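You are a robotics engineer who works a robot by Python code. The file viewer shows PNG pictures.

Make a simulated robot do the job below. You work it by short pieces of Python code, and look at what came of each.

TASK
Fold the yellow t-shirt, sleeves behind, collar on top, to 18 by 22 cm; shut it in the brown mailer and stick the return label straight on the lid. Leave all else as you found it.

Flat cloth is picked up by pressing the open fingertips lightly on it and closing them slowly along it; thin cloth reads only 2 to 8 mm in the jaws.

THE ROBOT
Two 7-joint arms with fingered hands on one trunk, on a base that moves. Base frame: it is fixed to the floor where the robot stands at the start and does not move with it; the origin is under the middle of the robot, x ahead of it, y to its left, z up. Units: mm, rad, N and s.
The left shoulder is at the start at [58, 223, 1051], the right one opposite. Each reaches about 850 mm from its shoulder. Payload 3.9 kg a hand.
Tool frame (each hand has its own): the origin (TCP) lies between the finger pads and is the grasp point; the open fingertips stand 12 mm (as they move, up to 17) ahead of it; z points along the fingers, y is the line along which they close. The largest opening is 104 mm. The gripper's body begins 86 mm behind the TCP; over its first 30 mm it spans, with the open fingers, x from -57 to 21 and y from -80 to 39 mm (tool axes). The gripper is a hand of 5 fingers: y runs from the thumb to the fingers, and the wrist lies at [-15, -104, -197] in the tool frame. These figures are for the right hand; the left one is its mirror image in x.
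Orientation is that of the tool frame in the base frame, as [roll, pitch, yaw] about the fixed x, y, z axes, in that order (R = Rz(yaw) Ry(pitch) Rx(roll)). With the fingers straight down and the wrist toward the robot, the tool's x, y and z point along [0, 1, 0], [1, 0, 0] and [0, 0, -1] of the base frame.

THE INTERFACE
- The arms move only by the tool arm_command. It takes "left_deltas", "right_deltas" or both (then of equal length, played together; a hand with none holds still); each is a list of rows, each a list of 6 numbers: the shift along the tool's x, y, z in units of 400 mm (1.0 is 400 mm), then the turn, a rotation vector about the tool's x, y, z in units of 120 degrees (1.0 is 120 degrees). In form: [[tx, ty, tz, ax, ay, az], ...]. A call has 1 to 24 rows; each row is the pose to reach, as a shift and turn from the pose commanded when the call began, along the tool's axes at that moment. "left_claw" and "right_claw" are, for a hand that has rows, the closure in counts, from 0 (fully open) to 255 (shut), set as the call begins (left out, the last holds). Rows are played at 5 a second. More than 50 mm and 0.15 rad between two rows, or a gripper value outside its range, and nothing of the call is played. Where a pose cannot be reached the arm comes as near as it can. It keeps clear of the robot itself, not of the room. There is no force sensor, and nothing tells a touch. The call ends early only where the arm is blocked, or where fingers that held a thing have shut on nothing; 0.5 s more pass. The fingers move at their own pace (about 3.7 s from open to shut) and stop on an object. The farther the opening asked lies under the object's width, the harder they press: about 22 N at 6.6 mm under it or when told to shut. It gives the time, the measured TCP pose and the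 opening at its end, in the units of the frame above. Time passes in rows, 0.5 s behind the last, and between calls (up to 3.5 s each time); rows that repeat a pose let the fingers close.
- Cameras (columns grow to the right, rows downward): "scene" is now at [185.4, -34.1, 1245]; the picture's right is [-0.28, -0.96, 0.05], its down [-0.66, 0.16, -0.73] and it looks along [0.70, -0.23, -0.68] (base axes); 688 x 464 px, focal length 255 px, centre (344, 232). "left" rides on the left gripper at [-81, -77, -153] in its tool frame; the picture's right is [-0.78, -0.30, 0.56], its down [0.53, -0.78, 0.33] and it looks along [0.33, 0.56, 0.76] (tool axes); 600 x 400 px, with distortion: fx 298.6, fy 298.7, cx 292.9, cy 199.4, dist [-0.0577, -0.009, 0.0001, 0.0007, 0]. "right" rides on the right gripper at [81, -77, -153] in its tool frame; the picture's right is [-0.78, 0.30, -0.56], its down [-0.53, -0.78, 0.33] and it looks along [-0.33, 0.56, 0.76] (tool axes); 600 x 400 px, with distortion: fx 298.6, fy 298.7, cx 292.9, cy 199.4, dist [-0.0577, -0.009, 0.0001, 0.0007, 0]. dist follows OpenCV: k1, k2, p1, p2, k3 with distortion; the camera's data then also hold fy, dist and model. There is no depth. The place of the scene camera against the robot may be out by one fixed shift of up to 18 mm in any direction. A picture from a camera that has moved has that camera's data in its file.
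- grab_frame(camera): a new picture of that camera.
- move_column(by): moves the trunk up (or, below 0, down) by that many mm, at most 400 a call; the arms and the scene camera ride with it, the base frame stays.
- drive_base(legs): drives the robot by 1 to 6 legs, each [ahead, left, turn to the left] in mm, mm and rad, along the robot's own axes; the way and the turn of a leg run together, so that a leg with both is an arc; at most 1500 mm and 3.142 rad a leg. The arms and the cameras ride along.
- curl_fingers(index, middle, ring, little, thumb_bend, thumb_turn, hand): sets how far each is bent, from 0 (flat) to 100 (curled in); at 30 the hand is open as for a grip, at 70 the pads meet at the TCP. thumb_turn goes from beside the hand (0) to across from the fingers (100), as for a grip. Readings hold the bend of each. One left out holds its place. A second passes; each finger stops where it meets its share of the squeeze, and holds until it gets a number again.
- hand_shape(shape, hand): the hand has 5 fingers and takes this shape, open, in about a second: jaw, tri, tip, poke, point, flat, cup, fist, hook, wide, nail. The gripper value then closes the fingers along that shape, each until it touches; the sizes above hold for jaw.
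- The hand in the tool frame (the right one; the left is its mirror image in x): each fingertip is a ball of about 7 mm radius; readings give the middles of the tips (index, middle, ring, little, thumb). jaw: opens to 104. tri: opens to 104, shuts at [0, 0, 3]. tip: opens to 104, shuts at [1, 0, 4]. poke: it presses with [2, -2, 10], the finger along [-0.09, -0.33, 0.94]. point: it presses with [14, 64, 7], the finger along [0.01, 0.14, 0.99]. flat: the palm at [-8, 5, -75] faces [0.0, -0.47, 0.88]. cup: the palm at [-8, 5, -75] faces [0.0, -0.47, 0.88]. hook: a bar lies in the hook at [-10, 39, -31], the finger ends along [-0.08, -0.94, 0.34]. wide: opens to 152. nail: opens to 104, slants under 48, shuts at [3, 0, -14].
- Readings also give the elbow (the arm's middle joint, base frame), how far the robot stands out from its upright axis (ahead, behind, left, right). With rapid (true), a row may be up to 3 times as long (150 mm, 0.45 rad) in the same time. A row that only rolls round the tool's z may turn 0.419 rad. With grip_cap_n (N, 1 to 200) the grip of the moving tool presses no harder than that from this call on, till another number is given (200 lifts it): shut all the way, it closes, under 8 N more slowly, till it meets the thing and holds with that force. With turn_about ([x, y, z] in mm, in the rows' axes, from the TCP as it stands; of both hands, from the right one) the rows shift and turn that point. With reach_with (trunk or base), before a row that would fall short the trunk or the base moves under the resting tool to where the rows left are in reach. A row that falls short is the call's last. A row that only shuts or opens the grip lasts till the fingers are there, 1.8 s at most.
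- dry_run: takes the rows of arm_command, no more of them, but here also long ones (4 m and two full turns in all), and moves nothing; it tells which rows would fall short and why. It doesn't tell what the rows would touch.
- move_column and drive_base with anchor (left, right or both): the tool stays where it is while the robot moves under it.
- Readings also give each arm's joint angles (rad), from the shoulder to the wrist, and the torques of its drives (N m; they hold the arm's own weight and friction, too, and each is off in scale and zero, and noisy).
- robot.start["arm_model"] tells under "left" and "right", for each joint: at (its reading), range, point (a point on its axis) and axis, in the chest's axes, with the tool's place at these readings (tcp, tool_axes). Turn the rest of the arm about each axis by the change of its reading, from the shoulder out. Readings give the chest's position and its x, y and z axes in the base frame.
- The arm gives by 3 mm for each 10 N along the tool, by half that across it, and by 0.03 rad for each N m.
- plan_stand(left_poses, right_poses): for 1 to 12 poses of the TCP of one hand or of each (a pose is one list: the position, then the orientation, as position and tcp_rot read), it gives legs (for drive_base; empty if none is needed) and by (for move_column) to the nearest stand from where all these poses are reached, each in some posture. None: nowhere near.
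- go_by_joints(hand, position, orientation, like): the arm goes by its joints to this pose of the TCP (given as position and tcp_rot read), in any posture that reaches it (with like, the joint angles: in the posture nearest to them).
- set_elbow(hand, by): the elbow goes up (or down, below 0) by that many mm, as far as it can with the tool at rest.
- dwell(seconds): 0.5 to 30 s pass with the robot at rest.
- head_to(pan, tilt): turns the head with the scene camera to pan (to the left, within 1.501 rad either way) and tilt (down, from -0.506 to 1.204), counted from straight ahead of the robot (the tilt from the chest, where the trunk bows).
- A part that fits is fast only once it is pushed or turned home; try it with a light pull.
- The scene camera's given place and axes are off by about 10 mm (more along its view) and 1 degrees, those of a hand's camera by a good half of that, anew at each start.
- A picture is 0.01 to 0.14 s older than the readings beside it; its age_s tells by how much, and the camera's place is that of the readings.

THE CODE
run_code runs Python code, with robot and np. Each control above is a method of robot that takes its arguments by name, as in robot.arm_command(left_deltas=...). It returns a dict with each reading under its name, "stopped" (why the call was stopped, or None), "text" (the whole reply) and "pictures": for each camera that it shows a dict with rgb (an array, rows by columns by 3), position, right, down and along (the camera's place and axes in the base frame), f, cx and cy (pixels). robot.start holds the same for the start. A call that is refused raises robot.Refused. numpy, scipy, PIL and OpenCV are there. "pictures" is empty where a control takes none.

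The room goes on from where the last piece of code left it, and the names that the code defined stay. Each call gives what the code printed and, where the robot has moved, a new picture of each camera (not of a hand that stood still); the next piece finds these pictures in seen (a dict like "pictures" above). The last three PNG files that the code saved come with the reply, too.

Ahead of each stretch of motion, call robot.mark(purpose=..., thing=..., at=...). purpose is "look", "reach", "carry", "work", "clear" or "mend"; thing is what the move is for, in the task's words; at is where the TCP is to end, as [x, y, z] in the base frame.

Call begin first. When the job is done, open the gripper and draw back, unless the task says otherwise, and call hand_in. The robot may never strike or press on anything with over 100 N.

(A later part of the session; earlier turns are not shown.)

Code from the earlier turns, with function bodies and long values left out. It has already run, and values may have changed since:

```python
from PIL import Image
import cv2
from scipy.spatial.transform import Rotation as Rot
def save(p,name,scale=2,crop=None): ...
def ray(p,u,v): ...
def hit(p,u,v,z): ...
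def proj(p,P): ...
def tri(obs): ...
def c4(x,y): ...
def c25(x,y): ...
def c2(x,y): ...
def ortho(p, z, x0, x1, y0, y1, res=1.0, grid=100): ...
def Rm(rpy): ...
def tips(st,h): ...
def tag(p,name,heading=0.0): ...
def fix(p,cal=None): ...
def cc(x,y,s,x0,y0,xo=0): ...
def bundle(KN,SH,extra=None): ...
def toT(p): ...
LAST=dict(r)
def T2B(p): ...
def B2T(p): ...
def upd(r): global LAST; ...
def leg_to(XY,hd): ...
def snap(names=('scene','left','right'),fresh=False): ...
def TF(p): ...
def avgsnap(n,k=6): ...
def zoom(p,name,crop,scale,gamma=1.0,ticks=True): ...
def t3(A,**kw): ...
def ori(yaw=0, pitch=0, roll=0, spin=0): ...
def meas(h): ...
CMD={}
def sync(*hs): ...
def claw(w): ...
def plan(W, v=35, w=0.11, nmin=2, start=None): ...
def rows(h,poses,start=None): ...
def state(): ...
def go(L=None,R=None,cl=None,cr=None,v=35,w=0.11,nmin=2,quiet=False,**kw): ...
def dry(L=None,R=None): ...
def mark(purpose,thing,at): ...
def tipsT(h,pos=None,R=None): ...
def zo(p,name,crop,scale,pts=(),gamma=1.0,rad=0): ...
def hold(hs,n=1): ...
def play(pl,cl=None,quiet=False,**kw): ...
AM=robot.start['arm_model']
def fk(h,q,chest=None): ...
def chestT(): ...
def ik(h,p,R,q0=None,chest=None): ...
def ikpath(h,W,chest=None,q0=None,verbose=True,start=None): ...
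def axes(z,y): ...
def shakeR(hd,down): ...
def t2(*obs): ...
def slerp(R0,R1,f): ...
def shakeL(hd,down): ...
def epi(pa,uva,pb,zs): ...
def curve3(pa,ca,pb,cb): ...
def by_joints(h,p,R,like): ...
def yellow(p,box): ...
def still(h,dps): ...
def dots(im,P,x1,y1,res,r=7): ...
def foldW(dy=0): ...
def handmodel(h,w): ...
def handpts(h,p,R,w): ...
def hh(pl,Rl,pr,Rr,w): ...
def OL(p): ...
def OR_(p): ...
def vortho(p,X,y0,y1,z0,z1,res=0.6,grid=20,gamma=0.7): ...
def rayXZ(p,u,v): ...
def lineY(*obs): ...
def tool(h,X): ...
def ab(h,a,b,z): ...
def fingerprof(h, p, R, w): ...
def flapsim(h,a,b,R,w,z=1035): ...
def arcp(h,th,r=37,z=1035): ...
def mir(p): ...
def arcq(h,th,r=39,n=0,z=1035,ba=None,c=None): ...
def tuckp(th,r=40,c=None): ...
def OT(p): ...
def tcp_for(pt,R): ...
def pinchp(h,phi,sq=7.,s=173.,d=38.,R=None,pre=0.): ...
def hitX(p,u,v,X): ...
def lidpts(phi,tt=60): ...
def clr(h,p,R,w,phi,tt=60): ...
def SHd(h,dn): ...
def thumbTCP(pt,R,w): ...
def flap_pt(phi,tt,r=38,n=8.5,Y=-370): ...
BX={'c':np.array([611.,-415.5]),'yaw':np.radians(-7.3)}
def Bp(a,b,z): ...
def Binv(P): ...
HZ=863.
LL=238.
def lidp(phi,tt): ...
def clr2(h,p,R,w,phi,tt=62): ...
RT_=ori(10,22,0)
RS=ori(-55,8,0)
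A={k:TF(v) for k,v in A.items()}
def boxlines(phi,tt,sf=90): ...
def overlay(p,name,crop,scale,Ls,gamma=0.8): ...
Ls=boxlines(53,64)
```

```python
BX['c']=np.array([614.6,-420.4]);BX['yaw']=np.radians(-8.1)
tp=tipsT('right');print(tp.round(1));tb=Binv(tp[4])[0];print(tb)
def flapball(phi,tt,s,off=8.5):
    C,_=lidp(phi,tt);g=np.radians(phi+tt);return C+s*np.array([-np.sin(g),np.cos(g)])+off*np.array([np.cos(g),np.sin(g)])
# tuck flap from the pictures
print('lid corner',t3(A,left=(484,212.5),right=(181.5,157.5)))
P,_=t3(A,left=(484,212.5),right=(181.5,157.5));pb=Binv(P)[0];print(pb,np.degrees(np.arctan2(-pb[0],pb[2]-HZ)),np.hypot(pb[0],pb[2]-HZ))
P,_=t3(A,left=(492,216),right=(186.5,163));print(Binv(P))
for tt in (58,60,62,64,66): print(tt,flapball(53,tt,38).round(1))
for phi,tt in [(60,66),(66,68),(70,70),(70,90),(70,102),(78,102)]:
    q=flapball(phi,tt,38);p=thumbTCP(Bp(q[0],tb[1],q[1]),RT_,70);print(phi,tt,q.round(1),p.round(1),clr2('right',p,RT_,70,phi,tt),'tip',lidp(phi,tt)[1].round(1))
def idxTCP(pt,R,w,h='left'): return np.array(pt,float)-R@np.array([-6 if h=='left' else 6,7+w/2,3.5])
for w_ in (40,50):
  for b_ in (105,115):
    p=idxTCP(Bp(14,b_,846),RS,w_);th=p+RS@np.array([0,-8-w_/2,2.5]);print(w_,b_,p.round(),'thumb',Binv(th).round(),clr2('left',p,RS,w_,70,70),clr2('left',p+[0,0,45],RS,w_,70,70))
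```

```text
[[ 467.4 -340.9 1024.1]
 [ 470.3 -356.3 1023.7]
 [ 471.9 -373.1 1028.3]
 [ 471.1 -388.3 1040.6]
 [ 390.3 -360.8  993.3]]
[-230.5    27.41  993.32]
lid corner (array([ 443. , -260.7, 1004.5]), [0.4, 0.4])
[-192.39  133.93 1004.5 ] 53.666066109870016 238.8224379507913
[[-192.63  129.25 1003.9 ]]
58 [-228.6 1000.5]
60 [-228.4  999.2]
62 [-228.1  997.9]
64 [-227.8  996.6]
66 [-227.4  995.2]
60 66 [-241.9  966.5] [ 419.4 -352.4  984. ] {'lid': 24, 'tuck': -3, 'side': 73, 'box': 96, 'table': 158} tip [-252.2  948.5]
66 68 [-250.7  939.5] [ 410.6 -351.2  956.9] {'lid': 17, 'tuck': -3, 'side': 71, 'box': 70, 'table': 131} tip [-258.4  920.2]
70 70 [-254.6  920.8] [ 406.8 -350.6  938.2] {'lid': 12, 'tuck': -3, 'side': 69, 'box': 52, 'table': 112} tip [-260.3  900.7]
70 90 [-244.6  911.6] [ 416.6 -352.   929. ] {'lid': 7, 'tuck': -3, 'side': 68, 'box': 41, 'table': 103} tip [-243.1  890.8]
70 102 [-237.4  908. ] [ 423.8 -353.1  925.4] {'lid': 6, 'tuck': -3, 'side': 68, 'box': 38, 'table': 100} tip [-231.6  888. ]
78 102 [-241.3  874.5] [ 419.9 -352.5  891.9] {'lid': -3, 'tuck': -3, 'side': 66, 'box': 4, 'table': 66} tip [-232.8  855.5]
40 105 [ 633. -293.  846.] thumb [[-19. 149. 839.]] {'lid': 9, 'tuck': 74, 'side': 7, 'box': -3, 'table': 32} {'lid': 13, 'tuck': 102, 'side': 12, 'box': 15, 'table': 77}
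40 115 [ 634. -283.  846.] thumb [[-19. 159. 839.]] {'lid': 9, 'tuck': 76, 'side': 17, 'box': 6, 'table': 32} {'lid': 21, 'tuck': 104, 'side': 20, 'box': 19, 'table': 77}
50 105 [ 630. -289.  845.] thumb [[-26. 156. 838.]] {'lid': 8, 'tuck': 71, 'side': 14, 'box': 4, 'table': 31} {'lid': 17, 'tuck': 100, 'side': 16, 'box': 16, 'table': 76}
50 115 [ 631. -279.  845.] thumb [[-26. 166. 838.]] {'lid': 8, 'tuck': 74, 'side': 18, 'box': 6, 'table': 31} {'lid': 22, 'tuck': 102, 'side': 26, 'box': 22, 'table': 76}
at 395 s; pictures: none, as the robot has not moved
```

```python
BT=27.4
def rt(phi,tt,da=0,dz=0,w=70,s0=40.5):
    s=s0-np.radians(phi+tt-116)*7;q=flapball(phi,tt,s);return thumbTCP(Bp(q[0]+da,BT,q[1]+dz),RT_,w)
print(rt(53.7,62).round(1),CMD['right'][0].round(1))
PLs=idxTCP(Bp(17,114,846),RS,44)
Rm=slerp(CMD['left'][1],RS,0.6)
WL=[((545,-185,935),Rm),((600,-235,915),RS),(PLs+[2,6,42],RS)]
WR=[(rt(59,64),None),(rt(64,65),None),(rt(68,66),None)]
pl=plan({'left':WL,'right':WR},v=22,w=0.1)
print(len(pl['left']))
for i,((p,R),(p2,R2)) in enumerate(zip(pl['left'],pl['right'])):
    ph=np.interp(-p2[2],[-rt(53.7,62)[2],-rt(68,66)[2]],[53.7,68])
    print(p.round(),round(ph),clr2('left',p,R,44,ph),hh(p,R,p2,R2,70))
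ikpath('left',WL+[(PLs,RS)]);ikpath('right',WR+[(rt(70,102,16),None),(rt(78,102,16),None)])
dry(L=WL+[(PLs,RS)],R=WR+[(rt(70,102,16),None)]);
```

```text
[ 429.1 -353.8 1011.4] [ 429.3 -355.2 1011.4]
19
[ 473. -160.  945.] 54 {'lid': 102, 'tuck': 105, 'side': 82, 'box': 96, 'table': 122} (122, np.int64(51), np.int64(51))
[ 481. -161.  945.] 54 {'lid': 102, 'tuck': 109, 'side': 84, 'box': 97, 'table': 121} (125, np.int64(51), np.int64(51))
[ 489. -162.  944.] 55 {'lid': 98, 'tuck': 113, 'side': 86, 'box': 98, 'table': 120} (127, np.int64(51), np.int64(51))
[ 497. -165.  943.] 55 {'lid': 95, 'tuck': 116, 'side': 88, 'box': 99, 'table': 119} (128, np.int64(51), np.int64(51))
[ 506. -167.  942.] 56 {'lid': 91, 'tuck': 119, 'side': 89, 'box': 99, 'table': 118} (131, np.int64(51), np.int64(51))
[ 514. -171.  941.] 57 {'lid': 87, 'tuck': 121, 'side': 86, 'box': 99, 'table': 117} (133, np.int64(51), np.int64(51))
[ 523. -174.  939.] 57 {'lid': 83, 'tuck': 123, 'side': 82, 'box': 99, 'table': 115} (135, np.int64(51), np.int64(51))
[ 532. -179.  938.] 58 {'lid': 79, 'tuck': 125, 'side': 78, 'box': 98, 'table': 114} (139, np.int64(51), np.int64(51))
[ 541. -183.  936.] 59 {'lid': 75, 'tuck': 124, 'side': 74, 'box': 97, 'table': 113} (142, np.int64(51), np.int64(51))
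[ 549. -187.  934.] 59 {'lid': 71, 'tuck': 120, 'side': 70, 'box': 94, 'table': 112} (146, np.int64(51), np.int64(51))
[ 558. -194.  932.] 60 {'lid': 65, 'tuck': 115, 'side': 65, 'box': 87, 'table': 111} (150, np.int64(51), np.int64(51))
[ 567. -201.  929.] 61 {'lid': 59, 'tuck': 110, 'side': 58, 'box': 79, 'table': 110} (143, np.int64(51), np.int64(6))
[ 576. -210.  926.] 62 {'lid': 52, 'tuck': 105, 'side': 51, 'box': 70, 'table': 108} (133, np.int64(51), np.int64(5))
[ 586. -220.  922.] 63 {'lid': 44, 'tuck': 101, 'side': 44, 'box': 60, 'table': 105} (123, np.int64(51), np.int64(5))
[ 596. -231.  917.] 64 {'lid': 37, 'tuck': 98, 'side': 37, 'box': 51, 'table': 102} (113, np.int64(51), np.int64(3))
[ 607. -242.  911.] 65 {'lid': 32, 'tuck': 97, 'side': 31, 'box': 42, 'table': 97} (103, np.int64(51), np.int64(3))
[ 620. -256.  902.] 66 {'lid': 27, 'tuck': 95, 'side': 27, 'box': 33, 'table': 88} (94, np.int64(51), np.int64(3))
[ 633. -271.  891.] 67 {'lid': 23, 'tuck': 97, 'side': 24, 'box': 24, 'table': 77} (85, np.int64(51), np.int64(3))
[ 638. -277.  887.] 68 {'lid': 22, 'tuck': 98, 'side': 25, 'box': 21, 'table': 73} (83, np.int64(51), np.int64(3))
left [ 545. -185.  935.] err 0.0 q [ 1.74  0.76 -2.1   1.46 -0.06  0.1   2.04] margin 0.46 j3 elb [ 195.  111. 1180.] wr [ 463.  -73. 1033.]
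left [ 600. -235.  915.] err 0.0 q [ 1.63  0.34 -1.88  0.81 -0.79  0.72  2.32] margin 0.68 j3 elb [ 261.  -10. 1156.] wr [ 560. -151. 1057.]
left [ 638. -277.  887.] err 5.3 q [ 1.48 -0.02 -1.63  0.15 -0.86  0.91  2.08] margin 0.12 j4 elb [ 269. -129. 1112.] wr [ 590. -193. 1029.]
left [ 636. -283.  845.] err 9.6 q [ 1.4  -0.03 -1.57  0.14 -0.91  0.84  2.03] margin 0.11 j4 elb [ 265. -134. 1090.] wr [ 583. -199.  988.]
right [ 419. -352.  989.] err 0.0 q [ 1.39  0.53 -1.42  2.11  0.41 -1.48  1.36] margin 0.40 j4 elb [ 229. -697. 1097.] wr [ 300. -389. 1104.]
right [ 412. -351.  967.] err 0.0 q [ 1.45  0.54 -1.56  2.13  0.38 -1.44  1.48] margin 0.39 j4 elb [ 231. -698. 1112.] wr [ 293. -388. 1082.]
right [ 407. -351.  949.] err 0.0 q [ 1.45  0.53 -1.62  2.13  0.34 -1.43  1.53] margin 0.38 j4 elb [ 231. -698. 1110.] wr [ 288. -387. 1065.]
right [ 440. -355.  930.] err 0.0 q [ 1.38  0.54 -1.6   2.01  0.3  -1.32  1.47] margin 0.50 j4 elb [ 227. -699. 1093.] wr [ 321. -392. 1045.]
right [ 436. -355.  897.] err 0.0 q [ 1.27  0.53 -1.58  1.99  0.2  -1.31  1.46] margin 0.52 j4 elb [ 219. -697. 1062.] wr [ 317. -391. 1013.]
left hand would fall short: row 3, 4 (row 3: the arm is stretched; short by 5.0 mm and 0.0 rad; the last pose is in reach with the trunk moved by -150.0 mm; with reach_with the robot looks for a place from which the rows are in reach)
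left fingertips at the last pose, as now bent (base frame): [[708.0, -63.0, 846.0], [717.0, -49.0, 846.0], [727.0, -35.0, 850.0], [736.0, -24.0, 862.0], [674.0, -33.0, 841.0]]
right fingertips at the last pose, as now bent (base frame): [[567.0, -155.0, 942.0], [575.0, -170.0, 942.0], [583.0, -184.0, 946.0], [587.0, -199.0, 959.0], [501.0, -201.0, 911.0]]
at 395 s; pictures: scene
```

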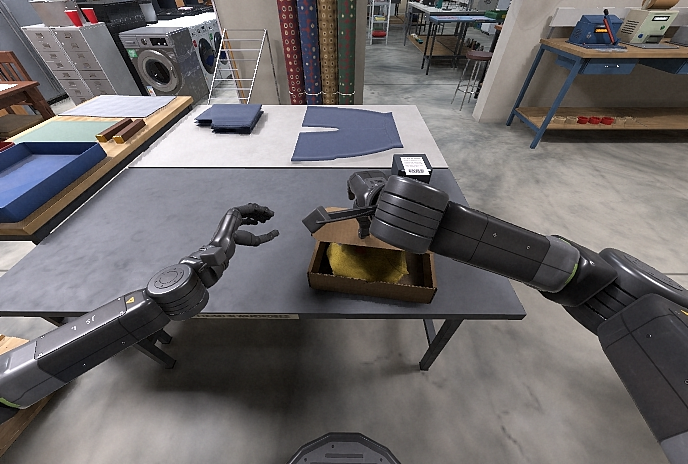

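```python
SH=np.array([-65,-107,1160.])
res=[]
for yaw in (-60,-55,-50,-45,-40):
  for pit in (8,14,20):
    for ro in (0,6,12):
      for w_ in (44,56):
        R=ori(yaw,pit,ro);p=idxTCP(Bp(14,114,846),R,w_);wr=p+R@np.array([15,-104,-197]);d=np.linalg.norm(wr-SH)
        c=clr2('left',p,R,w_,68,66);th=Binv(p+R@np.array([0,-8-w_/2,2.5]))[0]
        res.append((yaw,pit,ro,w_,round(d),c['lid'],c['side'],c['box'],c['table'],th.round()))
R=RS;p=PLs;print(np.linalg.norm(p+R@np.array([15,-104,-197])-SH))
for r in res:
    if r[4]<655 and r[5]>=4 and r[7]>=3: print(r)
```

```text
654.8238069912013
(-60, 8, 6, 44, 647, 7, 19, 6, 32, array([-18., 164., 839.]))
(-60, 8, 6, 56, 643, 6, 19, 6, 30, array([-25., 173., 838.]))
(-60, 8, 12, 44, 630, 5, 18, 6, 33, array([-18., 164., 840.]))
(-60, 8, 12, 56, 627, 4, 18, 5, 31, array([-25., 173., 838.]))
(-60, 14, 6, 44, 640, 6, 19, 6, 26, array([-17., 163., 833.]))
(-60, 14, 6, 56, 638, 5, 18, 5, 23, array([-24., 172., 830.]))
(-60, 14, 12, 44, 624, 4, 9, 4, 27, array([-17., 163., 834.]))
(-60, 20, 0, 44, 654, 6, 17, 6, 19, array([-16., 162., 827.]))
(-60, 20, 0, 56, 652, 5, 16, 5, 15, array([-23., 170., 823.]))
(-60, 20, 6, 44, 637, 5, 18, 5, 20, array([-16., 162., 827.]))
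(-60, 20, 6, 56, 634, 4, 16, 4, 16, array([-23., 171., 823.]))
(-55, 8, 0, 44, 652, 9, 19, 6, 31, array([-22., 161., 839.]))
(-55, 8, 0, 56, 648, 8, 19, 6, 30, array([-30., 170., 837.]))
(-55, 8, 6, 44, 636, 7, 19, 6, 32, array([-22., 161., 839.]))
(-55, 8, 6, 56, 632, 7, 19, 6, 30, array([-30., 170., 838.]))
(-55, 8, 12, 44, 621, 6, 14, 6, 33, array([-22., 161., 840.]))
(-55, 8, 12, 56, 617, 5, 12, 5, 31, array([-30., 169., 838.]))
(-55, 14, 0, 44, 645, 7, 18, 6, 25, array([-21., 160., 833.]))
(-55, 14, 0, 56, 641, 7, 18, 6, 22, array([-29., 169., 830.]))
(-55, 14, 6, 44, 628, 6, 17, 6, 26, array([-21., 160., 833.]))
(-55, 14, 6, 56, 625, 5, 17, 5, 23, array([-29., 169., 830.]))
(-55, 20, 0, 44, 640, 6, 17, 6, 19, array([-20., 159., 827.]))
(-55, 20, 0, 56, 637, 5, 16, 5, 15, array([-27., 167., 823.]))
(-55, 20, 6, 44, 623, 5, 9, 5, 20, array([-20., 159., 827.]))
(-55, 20, 6, 56, 621, 4, 11, 4, 16, array([-28., 167., 823.]))
(-50, 8, 0, 44, 641, 9, 16, 5, 31, array([-26., 158., 839.]))
(-50, 8, 0, 56, 637, 8, 19, 6, 30, array([-34., 166., 837.]))
(-50, 8, 6, 44, 626, 8, 16, 5, 32, array([-26., 158., 839.]))
(-50, 8, 6, 56, 622, 7, 19, 6, 30, array([-35., 165., 838.]))
(-50, 8, 12, 44, 613, 7, 16, 5, 33, array([-26., 157., 840.]))
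(-50, 8, 12, 56, 609, 6, 13, 6, 31, array([-35., 165., 838.]))
(-50, 14, 0, 44, 632, 8, 15, 4, 25, array([-25., 157., 833.]))
(-50, 14, 0, 56, 629, 7, 18, 6, 22, array([-33., 165., 830.]))
(-50, 14, 6, 44, 617, 7, 11, 4, 26, array([-25., 157., 833.]))
(-50, 14, 6, 56, 614, 6, 9, 6, 23, array([-34., 165., 830.]))
(-50, 20, 0, 44, 626, 6, 14, 3, 19, array([-24., 156., 827.]))
(-50, 20, 0, 56, 623, 6, 16, 6, 15, array([-32., 163., 823.]))
(-45, 8, 0, 56, 626, 9, 19, 6, 30, array([-39., 161., 837.]))
(-45, 8, 6, 56, 613, 8, 19, 6, 30, array([-39., 161., 838.]))
(-45, 8, 12, 56, 601, 6, 15, 6, 31, array([-39., 161., 838.]))
(-45, 14, 0, 56, 617, 7, 18, 6, 22, array([-38., 160., 830.]))
(-45, 14, 6, 56, 604, 6, 6, 6, 23, array([-38., 160., 830.]))
(-45, 20, 0, 56, 610, 4, 4, 6, 15, array([-36., 159., 823.]))
(-40, 8, 0, 56, 616, 9, 15, 4, 30, array([-43., 156., 837.]))
(-40, 8, 6, 56, 605, 8, 14, 4, 30, array([-43., 156., 838.]))
(-40, 14, 0, 56, 606, 7, 14, 3, 22, array([-42., 156., 830.]))
(-40, 14, 6, 56, 595, 6, 11, 3, 23, array([-42., 156., 830.]))
at 395 s; pictures: none, as the robot has not moved
```

```python
RS=ori(-48,8,5);WS=52
PLs=idxTCP(Bp(17,114,846),RS,WS)
Rm=slerp(CMD['left'][1],RS,0.6)
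WL=[((540,-185,935),Rm),((595,-235,915),RS),(PLs+[2,6,42],RS)]
WR=[(rt(59,64),None),(rt(64,65),None),(rt(68,66),None)]
pl=plan({'left':WL,'right':WR},v=22,w=0.11)
m=[]
for i,((p,R),(p2,R2)) in enumerate(zip(pl['left'],pl['right'])):
    ph=np.interp(-p2[2],[-rt(53.7,62)[2],-rt(68,66)[2]],[53.7,68]);m.append(min(clr2('left',p,R,WS,ph).values()))
print(m);ikpath('left',WL+[(PLs,RS)])
r=robot.dry_run(left_deltas=rows('left',WL+[(PLs,RS)]));print(r['text'])
if 'fall short' not in r['text'].split('\n')[0] or 'none' in r['text'].split('\n')[0].lower():
    mark('work','lid of the brown mailer',WR[-1][0])
    play(pl,{'left':claw(WS)})
    A=snap(['scene','left','right'],fresh=True);A={k:TF(v) for k,v in A.items()}
    Ls=boxlines(68,66)
    overlay(A['left'],'l.png',(150,100,600,400),2.6,Ls)
    overlay(A['right'],'r.png',(0,100,450,400),2.6,Ls)
    overlay(A['scene'],'s.png',(270,170,450,320),6,Ls)
```

```text
[80, 83, 85, 87, 88, 84, 79, 74, 69, 62, 54, 46, 38, 32, 27, 23, 21]
left [ 540. -185.  935.] err 0.0 q [ 1.56  0.83 -1.8   1.57  1.1  -0.21  0.74] margin 0.76 j3 elb [ 180.  128. 1142.] wr [ 447.  -85. 1036.]
left [ 595. -235.  915.] err 0.0 q [ 1.47  0.44 -1.49  1.05  1.57 -0.74 -0.31] margin 0.84 j2 elb [ 248.   19. 1115.] wr [ 535. -166. 1058.]
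left [ 631. -275.  887.] err 0.0 q [ 1.41  0.19 -1.39  0.67  1.61 -0.75 -0.52] margin 0.59 j2 elb [ 265.  -60. 1095.] wr [ 571. -206. 1030.]
left [ 629. -281.  845.] err 0.0 q [ 1.34  0.14 -1.34  0.58  1.6  -0.7  -0.6 ] margin 0.54 j2 elb [ 261.  -77. 1073.] wr [ 569. -212.  988.]
every row is in reach
left fingertips at the last pose, as now bent (base frame): [[704.0, -62.0, 846.0], [712.0, -47.0, 847.0], [719.0, -32.0, 852.0], [726.0, -21.0, 866.0], [667.0, -36.0, 841.0]]
Traceback (most recent call last):
  File "code186", line 15, in <module>
    play(pl,{'left':claw(WS)})
    ~~~~^^^^^^^^^^^^^^^^^^^^^^
  File "code18", line 13, in play
    if r.get('stopped') or any(np.linalg.norm(meas(h)[0]-CMD[h][0])>15 for h in hs):
                           ~~~^^^^^^^^^^^^^^^^^^^^^^^^^^^^^^^^^^^^^^^^^^^^^^^^^^^^^
  File "code18", line 13, in <genexpr>
    if r.get('stopped') or any(np.linalg.norm(meas(h)[0]-CMD[h][0])>15 for h in hs):
                                              ~~~~^^^
  File "code14", line 10, in meas
    def meas(h): return B2T(LAST[h+'_position']),RT.T@Rm(LAST[h+'_tcp_rot'])
                                                      ~~^^^^^^^^^^^^^^^^^^^^
TypeError: 'numpy.ndarray' object is not callable
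at 399 s; pictures: scene, right, left
```

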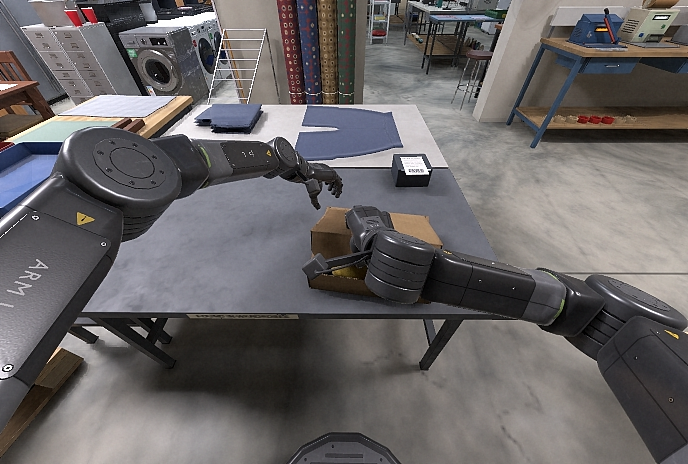

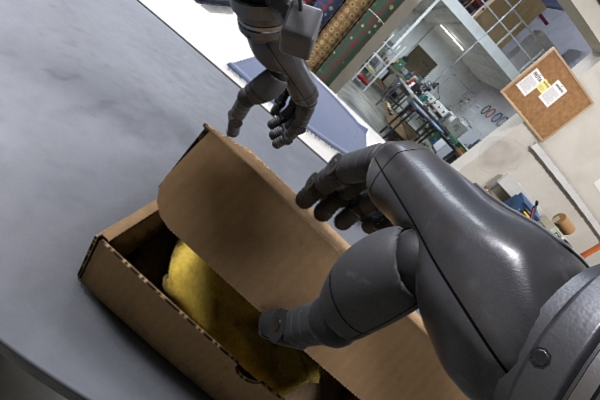

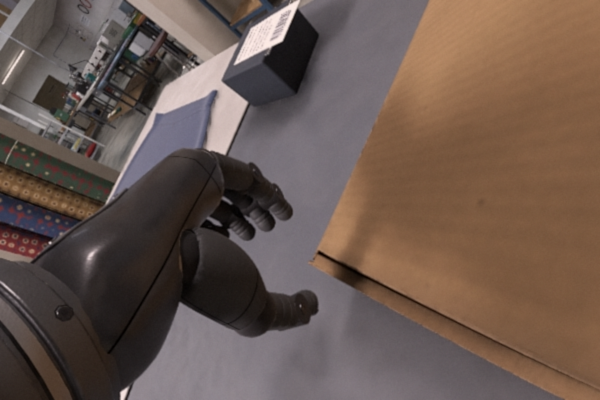

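```python
def Rm(rpy): return Rot.from_euler('xyz',rpy).as_matrix()
state()
A=snap(['scene','left','right'],fresh=True);A={k:TF(v) for k,v in A.items()}
DISP1=A['left']
Ls=boxlines(68,66)
overlay(A['left'],'l.png',(150,0,600,400),2.4,Ls)
overlay(A['right'],'r.png',(50,100,450,400),3,Ls)
overlay(A['scene'],'s.png',(270,170,450,320),6,Ls)
print(Binv(tipsT('right')).round(1));print(Binv(tipsT('left')).round(1))
```

```text
left [ 630.3 -275.5  888.4] err [-1.2 -0.   1. ] rot err 0.006 w 51.4 q [ 1.74  0.1  -2.44  0.72 -0.2   0.45  2.22] elb [ 273.  -84. 1183.]
right [ 406.  -350.1  950.5] err [-1.3  0.6  1.4] rot err 0.004 w 73.6 q [ 1.1   0.48 -1.26  2.14  0.21 -1.54  1.22] elb [ 208. -685. 1018.]
t 399.3 chest [ -92. -327. 1161.] [-277.0, 115.0]
[[-179.9   57.9  962.7]
 [-174.8   43.1  962.3]
 [-170.9   26.7  966.9]
 [-169.5   11.5  979.2]
 [-253.1   28.9  930.9]]
[[ 17.  119.9 888.7]
 [ 28.5 133.2 890.1]
 [ 38.1 146.2 895.3]
 [ 46.5 155.4 908.8]
 [-29.1 166.8 880.4]]
at 399 s; pictures: l.png, r.png, s.png
```

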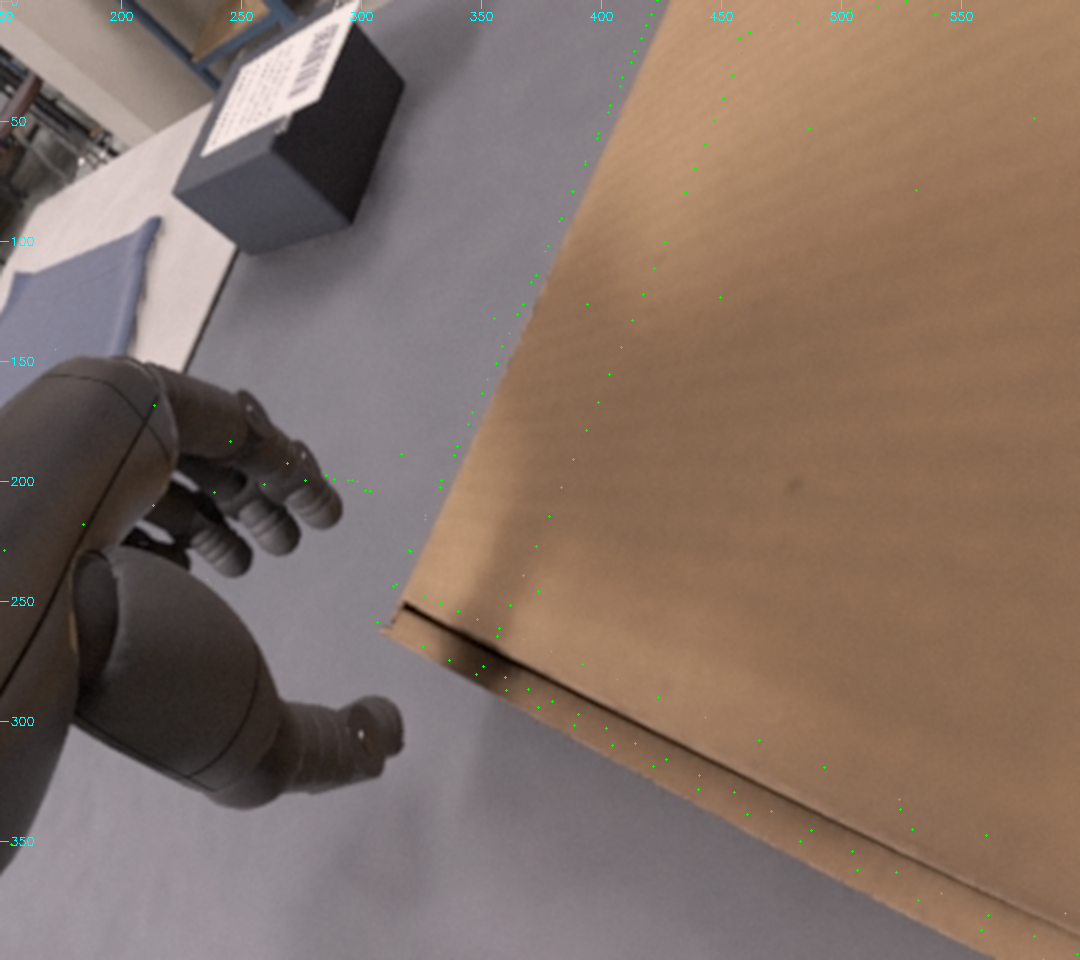

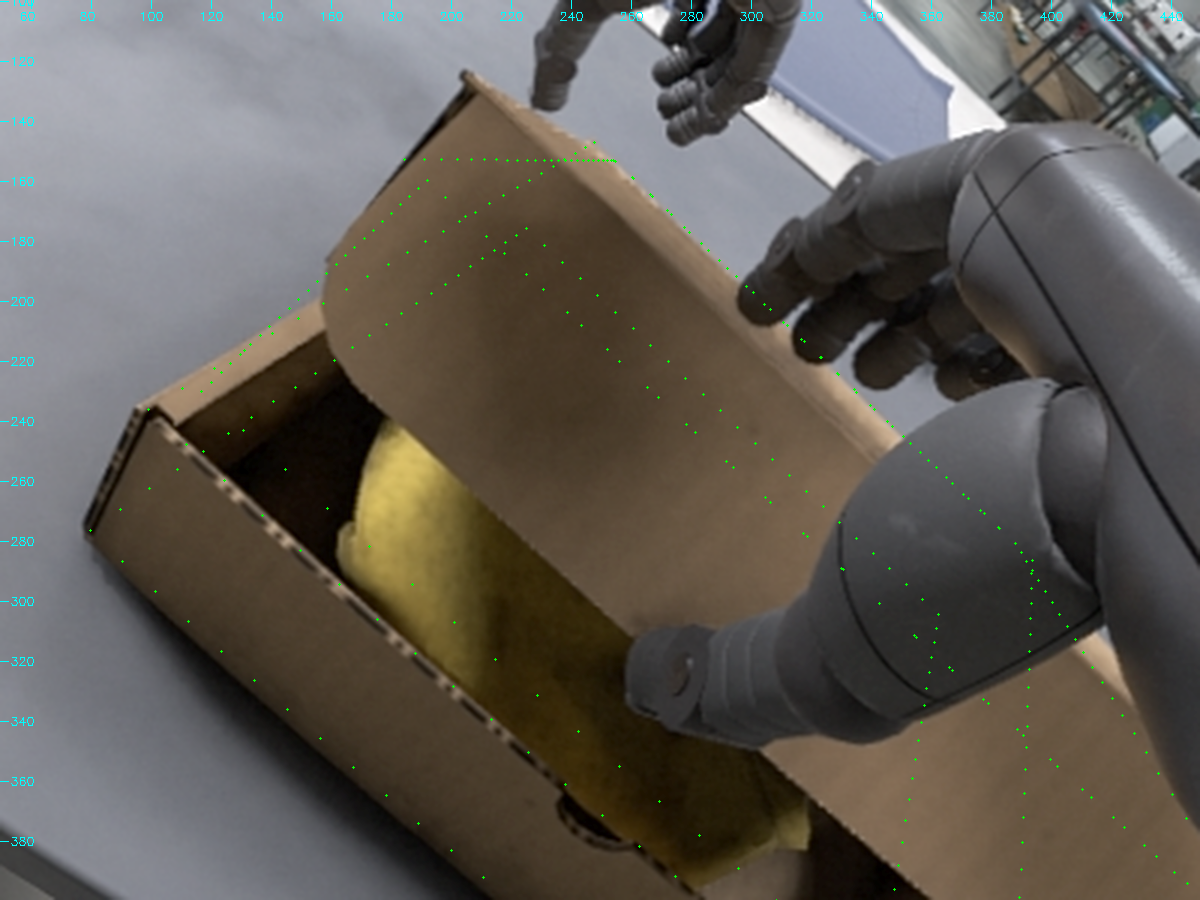

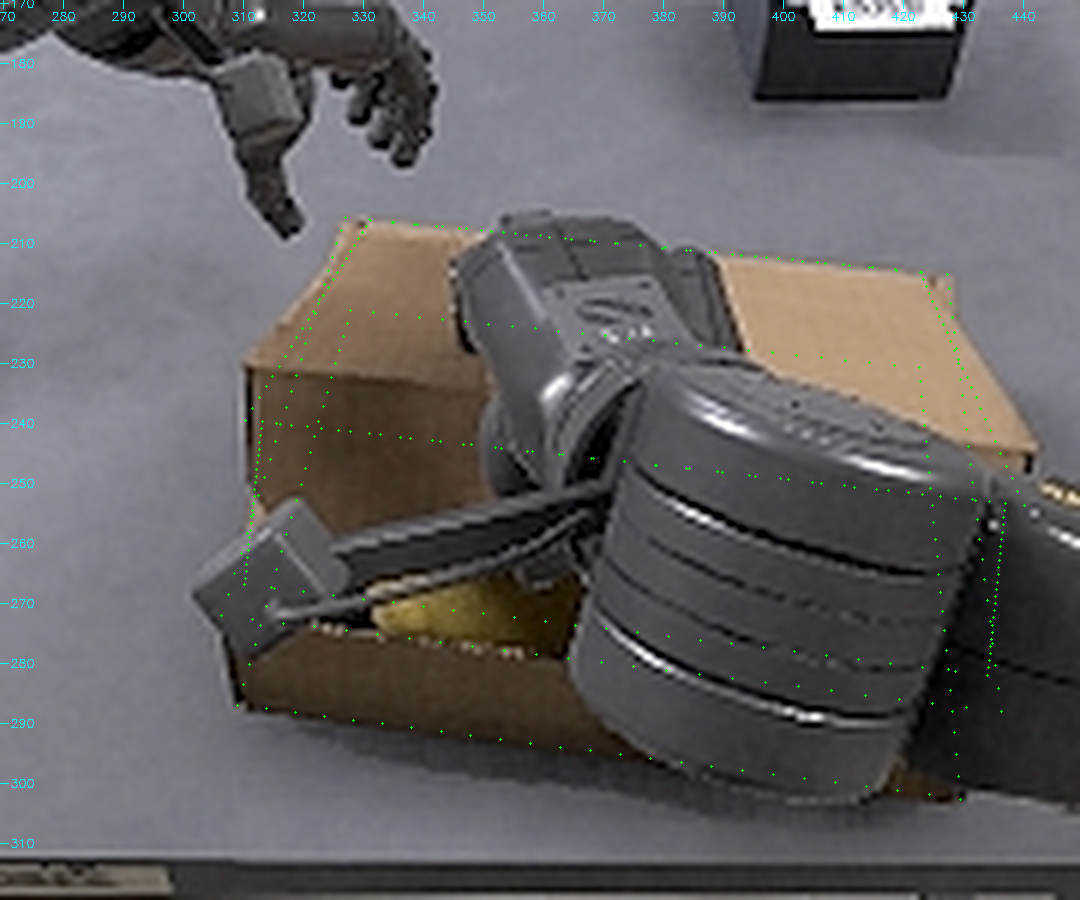

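```python
P,e=t3(A,scene=(310.5,230.5),right=(204.3,124));pb=Binv(P)[0];print(pb,e,np.degrees(np.arctan2(-pb[0],pb[2]-HZ)),np.hypot(pb[0],pb[2]-HZ))
def tolid(P,phi):
    B=Binv(P);f=np.radians(phi);return np.stack([-B[:,0]*np.sin(f)+(B[:,2]-HZ)*np.cos(f),B[:,1],B[:,0]*np.cos(f)+(B[:,2]-HZ)*np.sin(f)],1)
def fromlid(u,b,n,phi):
    f=np.radians(phi);return Bp(-u*np.sin(f)+n*np.cos(f),b,HZ+u*np.cos(f)+n*np.sin(f))
print(tolid(tipsT('right'),63).round(1));print(np.array(LAST['right_fingertips']))
bax=np.array([-np.sin(BX['yaw']),np.cos(BX['yaw']),0])
def RB(th): return Rot.from_rotvec(-np.radians(th)*bax).as_matrix()@RT_   # th>0 more pitch
IDX=np.array([6,42.3,4.]);THB=np.array([0,-42.7,2.5])
def rpose(phi,u,rel,n=7.,b=57.9):
    R=RB(rel+(phi-63));return fromlid(u,b,n,phi)-R@IDX+np.array([1.3,-0.6,-1.2]),R
for phi,u,rel in [(63,205.6,0),(67,205,-9),(72,204,-18),(72,172,-18),(78,172,-18),(90,190,-18)]:
    p,R=rpose(phi,u,rel);tt_=tolid(np.array([p+R@THB,p+R@IDX,p+R@np.array([-11,42.3,4])]),phi).round(1)
    print(phi,u,rel,p.round(1),'thumb,idx,mid',tt_.tolist(),'thumb box',Binv(p+R@THB).round(1))
print(AM['right']['range'])
ikpath('right',[rpose(67,205,-9),rpose(72,204,-18),rpose(72,160,-18),rpose(78,160,-18),rpose(90,190,-18)])
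PL2=idxTCP(Bp(9.5,114,845),RS,WS)+[1,0,-1]
for f in (0,0.33,0.66,1):
    p=CMD['left'][0]*(1-f)+PL2*f;print(p.round(),clr2('left',p,RS,WS,63+9*f,70))
```

```text
[-215.36  132.07  973.1 ] [1.1, 1.1] 62.92196313640919 241.86977629649658
[[205.5  57.9   7.2]
 [200.8  43.1   9.1]
 [199.4  26.7  15. ]
 [203.8  11.5  26.6]
 [256.4  28.9 -54.4]]
[[  5.6  41.9   3.8]
 [-10.1  42.    4.2]
 [-26.9  42.5  -0.6]
 [-41.7  44.  -13.3]
 [  0.5 -42.9   3.8]]
63 205.6 0 [ 406.8 -351.3  949.2] thumb,idx,mid [[255.6, 27.1, -54.0], [203.8, 57.5, 6.6], [199.1, 41.3, 9.0]] thumb box [[-252.2   27.1  930.9]]
67 205 -9 [ 400.  -350.3  939.5] thumb,idx,mid [[263.8, 27.1, -45.3], [203.3, 57.5, 6.4], [198.2, 41.3, 8.1]] thumb box [[-260.6   27.1  924.4]]
72 204 -18 [ 393.6 -349.4  925.3] thumb,idx,mid [[270.2, 27.1, -35.3], [202.3, 57.5, 6.3], [197.1, 41.3, 7.1]] thumb box [[-267.9   27.1  912.9]]
72 172 -18 [ 423.8 -353.7  915.4] thumb,idx,mid [[238.2, 27.1, -35.3], [170.3, 57.5, 6.3], [165.1, 41.3, 7.1]] thumb box [[-237.5   27.1  903. ]]
78 172 -18 [ 419.3 -353.1  894.2] thumb,idx,mid [[238.3, 27.1, -35.5], [170.4, 57.5, 6.1], [165.2, 41.3, 6.9]] thumb box [[-240.5   27.1  877.8]]
90 190 -18 [ 399.2 -350.2  851. ] thumb,idx,mid [[256.5, 27.1, -35.8], [188.6, 57.5, 5.8], [183.4, 41.3, 6.6]] thumb box [[-256.5   27.1  827.2]]
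[[-1.15192, 2.96706], [-0.40143, 2.56563], [-2.56563, 2.56563], [0.03491, 2.51327], [-2.86234, 2.86234], [-2.00713, 2.00713], [-3.00197, 3.00197]]
right [ 400. -350.  939.] err 0.0 q [ 1.29  0.53 -1.44  2.12  0.38 -1.47  1.39] margin 0.40 j4 elb [ 223. -697. 1067.] wr [ 291. -388. 1064.]
right [ 394. -349.  925.] err 0.0 q [ 1.38  0.54 -1.54  2.1   0.47 -1.41  1.47] margin 0.41 j4 elb [ 228. -699. 1091.] wr [ 294. -388. 1057.]
right [ 435. -355.  912.] err 0.0 q [ 1.37  0.53 -1.54  1.95  0.48 -1.28  1.41] margin 0.56 j4 elb [ 228. -699. 1087.] wr [ 335. -394. 1043.]
right [ 431. -355.  892.] err 0.0 q [ 1.27  0.53 -1.56  1.99  0.26 -1.31  1.45] margin 0.53 j4 elb [ 220. -698. 1060.] wr [ 318. -392. 1013.]
right [ 399. -350.  851.] err 0.0 q [ 0.98  0.51 -1.55  2.04 -0.23 -1.38  1.45] margin 0.48 j4 elb [ 182. -693.  985.] wr [ 264. -384.  947.]
[ 631. -275.  887.] {'lid': 22, 'tuck': 56, 'side': 25, 'box': 21, 'table': 73}
[ 629. -277.  873.] {'lid': 10, 'tuck': 56, 'side': 15, 'box': 11, 'table': 58}
[ 626. -279.  858.] {'lid': 5, 'tuck': 56, 'side': 13, 'box': 5, 'table': 44}
[ 623. -280.  843.] {'lid': 4, 'tuck': 55, 'side': 16, 'box': 2, 'table': 29}
at 399 s; pictures: none, as the robot has not moved
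```

```python
PL2=idxTCP(Bp(11.5,114,845),RS,WS)+[1,0,-1]
p0=CMD['left'][0].copy()
WL=[(p0*0.5+PL2*0.5+[2,0,0],RS),(PL2,RS)]
WR=[rpose(67,205,-9),rpose(72,204,-18)]
mark('work','lid of the brown mailer',WR[-1][0])
go(L=WL,R=WR,v=7,w=0.04)
A=snap(['scene','left','right'],fresh=True);A={k:TF(v) for k,v in A.items()}
Ls=boxlines(72,68)
overlay(A['left'],'l.png',(150,0,600,400),2.4,Ls)
overlay(A['right'],'r.png',(20,80,450,400),2.8,Ls)
overlay(A['scene'],'s.png',(270,170,450,320),6,Ls)
print(tolid(tipsT('right'),72).round(1));print(Binv(tipsT('left')).round(1))
```

```text
left [ 624.5 -280.6  844.4] err [-0.5  0.1  1. ] rot err 0.006 w 51.4 q [ 1.6   0.13 -2.24  0.69 -0.51  0.42  2.33] elb [ 273.  -77. 1142.]
right [ 392.7 -348.4  926. ] err [-0.9  1.   0.7] rot err 0.002 w 71.8 q [ 1.08  0.48 -1.22  2.11  0.36 -1.54  1.22] elb [ 205. -684. 1012.]
t 402.1 chest [ -92. -327. 1161.] [-277.0, 115.0]
[[203.8  57.9   6.6]
 [198.7  43.1   7. ]
 [195.5  26.7  12.2]
 [195.   11.7  24.3]
 [272.3  27.9 -35.5]]
[[ 11.9 114.  844.7]
 [ 23.5 127.3 846.1]
 [ 33.  140.3 851.3]
 [ 41.5 149.5 864.8]
 [-34.2 161.  836.4]]
at 402 s; pictures: scene, right, left, l.png, r.png, s.png
```

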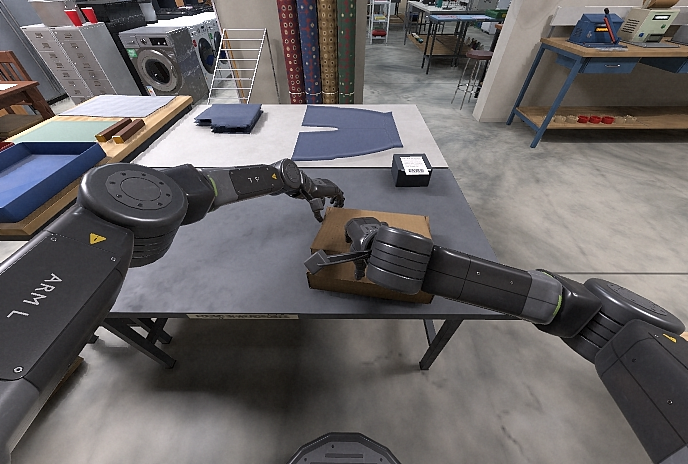

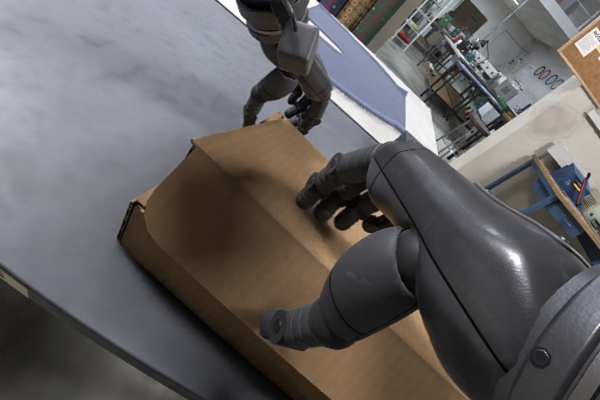

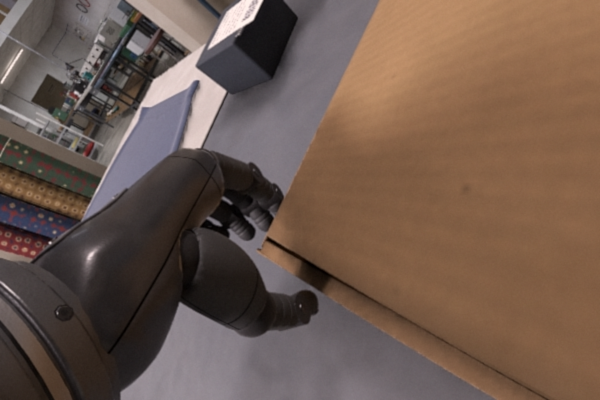

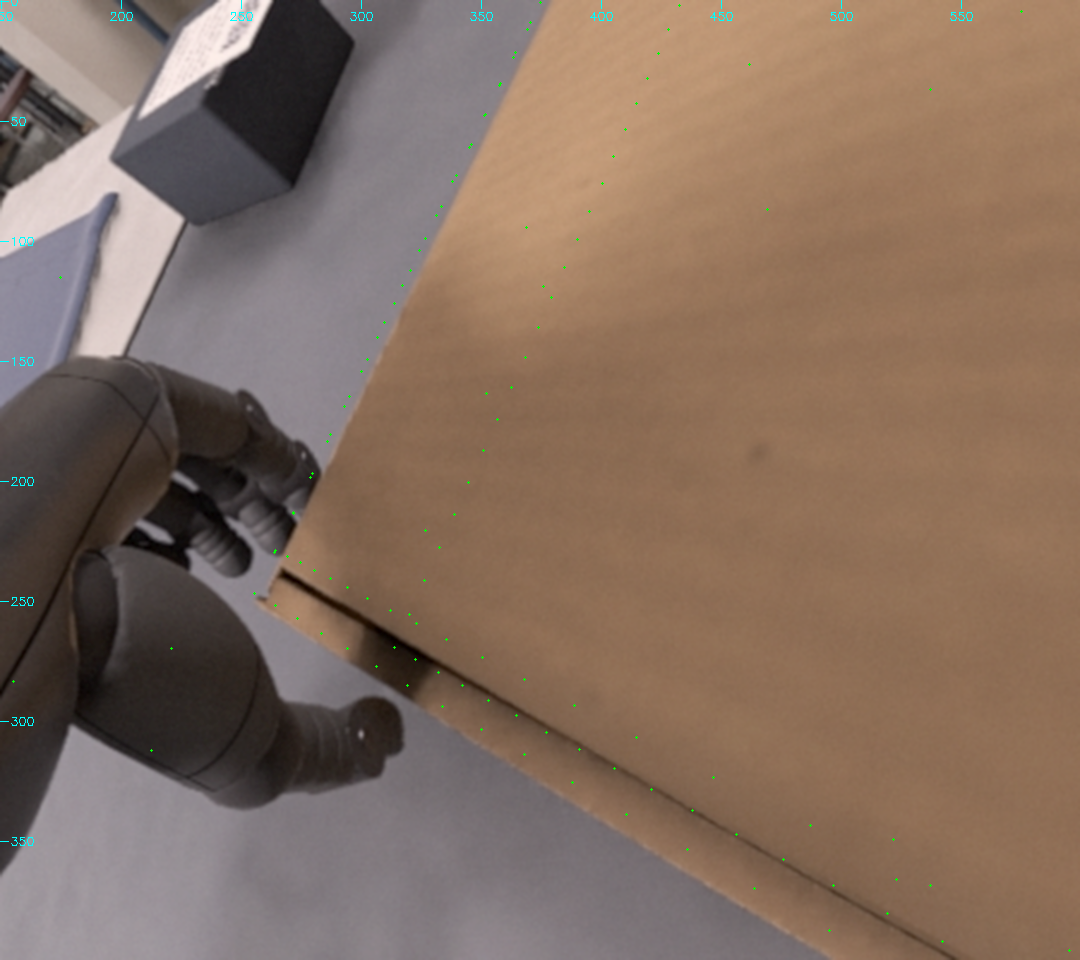

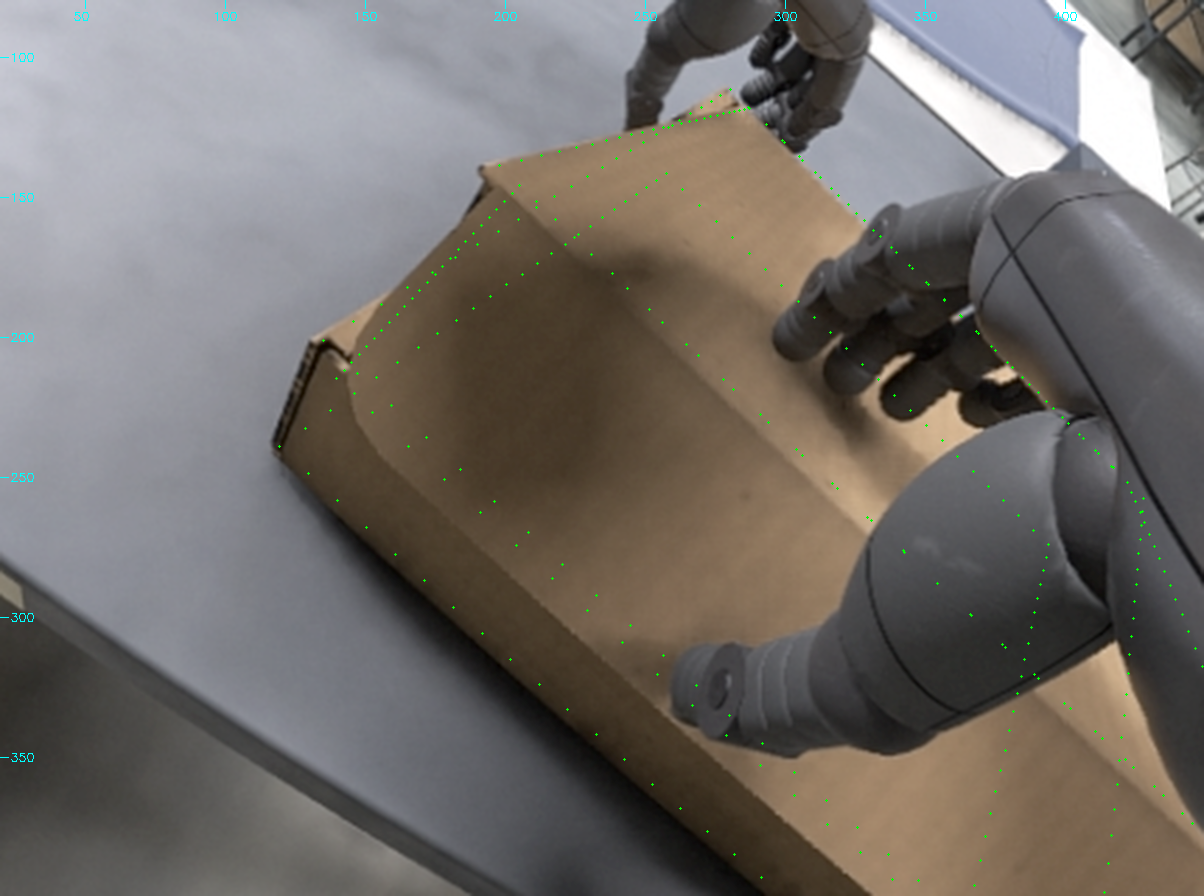

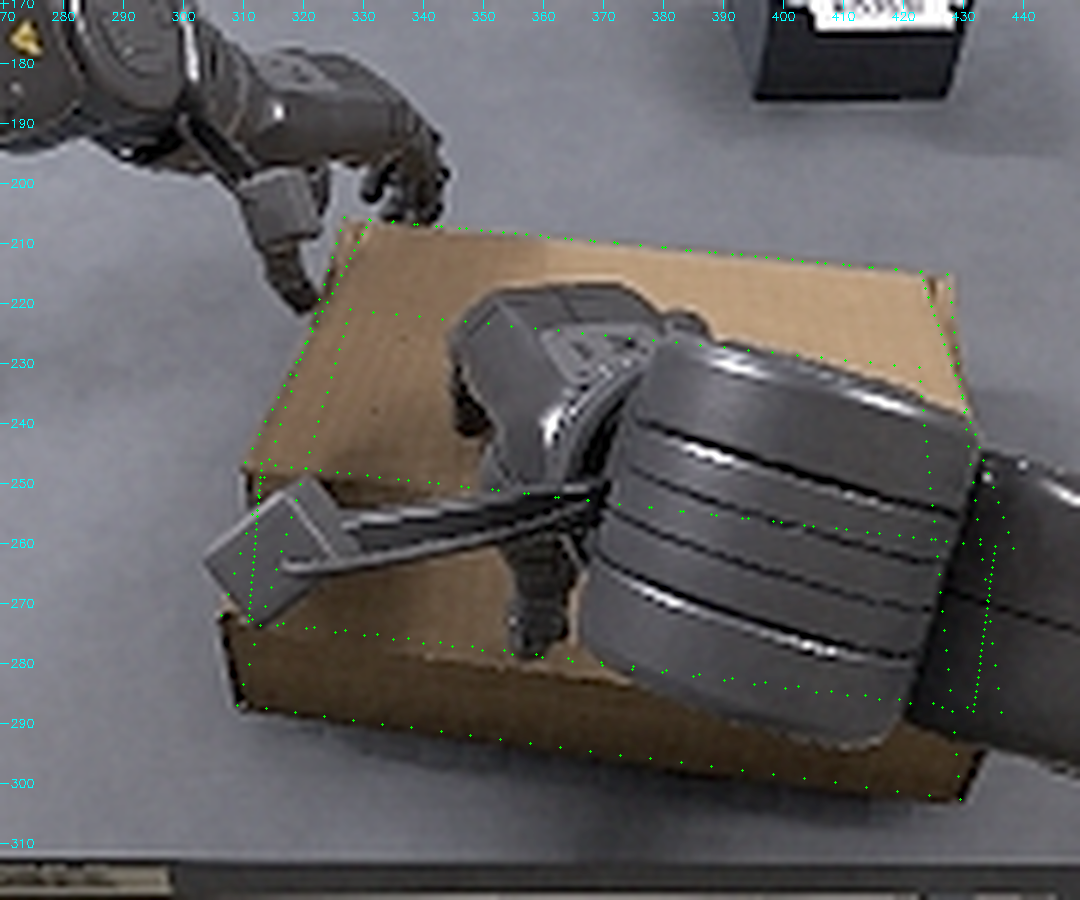

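```python
DISP2=A['left']
PL3=PL2+(Bp(-3,-7,0)-Bp(0,0,0))
WL=[(PL2+(Bp(0,-7,0)-Bp(0,0,0)),RS),(PL3,RS),(PL3,RS)]
WR=[rpose(72,196,-18),rpose(72,184,-18),rpose(72,168,-18)]
mark('work','tuck flap of the brown mailer',WR[-1][0])
go(L=WL,R=WR,v=5,w=0.04)
def look(phi,tt):
    global A
    A=snap(['scene','left','right'],fresh=True);A={k:TF(v) for k,v in A.items()}
    Ls=boxlines(phi,tt)
    overlay(A['left'],'l.png',(150,0,600,400),2.2,Ls)
    overlay(A['right'],'r.png',(20,80,450,400),2.8,Ls,0.6)
    overlay(A['scene'],'s.png',(270,170,450,320),6,Ls,0.65)
    print(tolid(tipsT('right'),phi).round(1));print(Binv(tipsT('right'))[4].round(1));print(Binv(tipsT('left')).round(1))
look(72,95)
```

```text
left [ 621.  -286.3  844.6] err [-0.1  0.8  1.2] rot err 0.007 w 52.5 q [ 1.6   0.14 -2.22  0.72 -0.6   0.41  2.41] elb [ 273.  -76. 1143.]
right [ 425.9 -353.   916.7] err [-1.7  1.2  2.6] rot err 0.001 w 73.3 q [ 1.08  0.48 -1.21  1.99  0.37 -1.44  1.16] elb [ 205. -685. 1013.]
t 404.4 chest [ -92. -327. 1162.] [-277.0, 115.0]
[[168.4  58.    7.1]
 [164.1  43.1   8.6]
 [160.9  26.7  13.8]
 [160.4  11.7  25.9]
 [238.9  27.4 -36. ]]
[-238.3   27.4  902.6]
[[  9.5 107.2 846.6]
 [ 20.9 121.3 846.3]
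 [ 30.4 134.4 851.5]
 [ 38.8 143.6 865. ]
 [-36.9 154.7 836.6]]
at 405 s; pictures: scene, right, left, l.png, r.png, s.png
```

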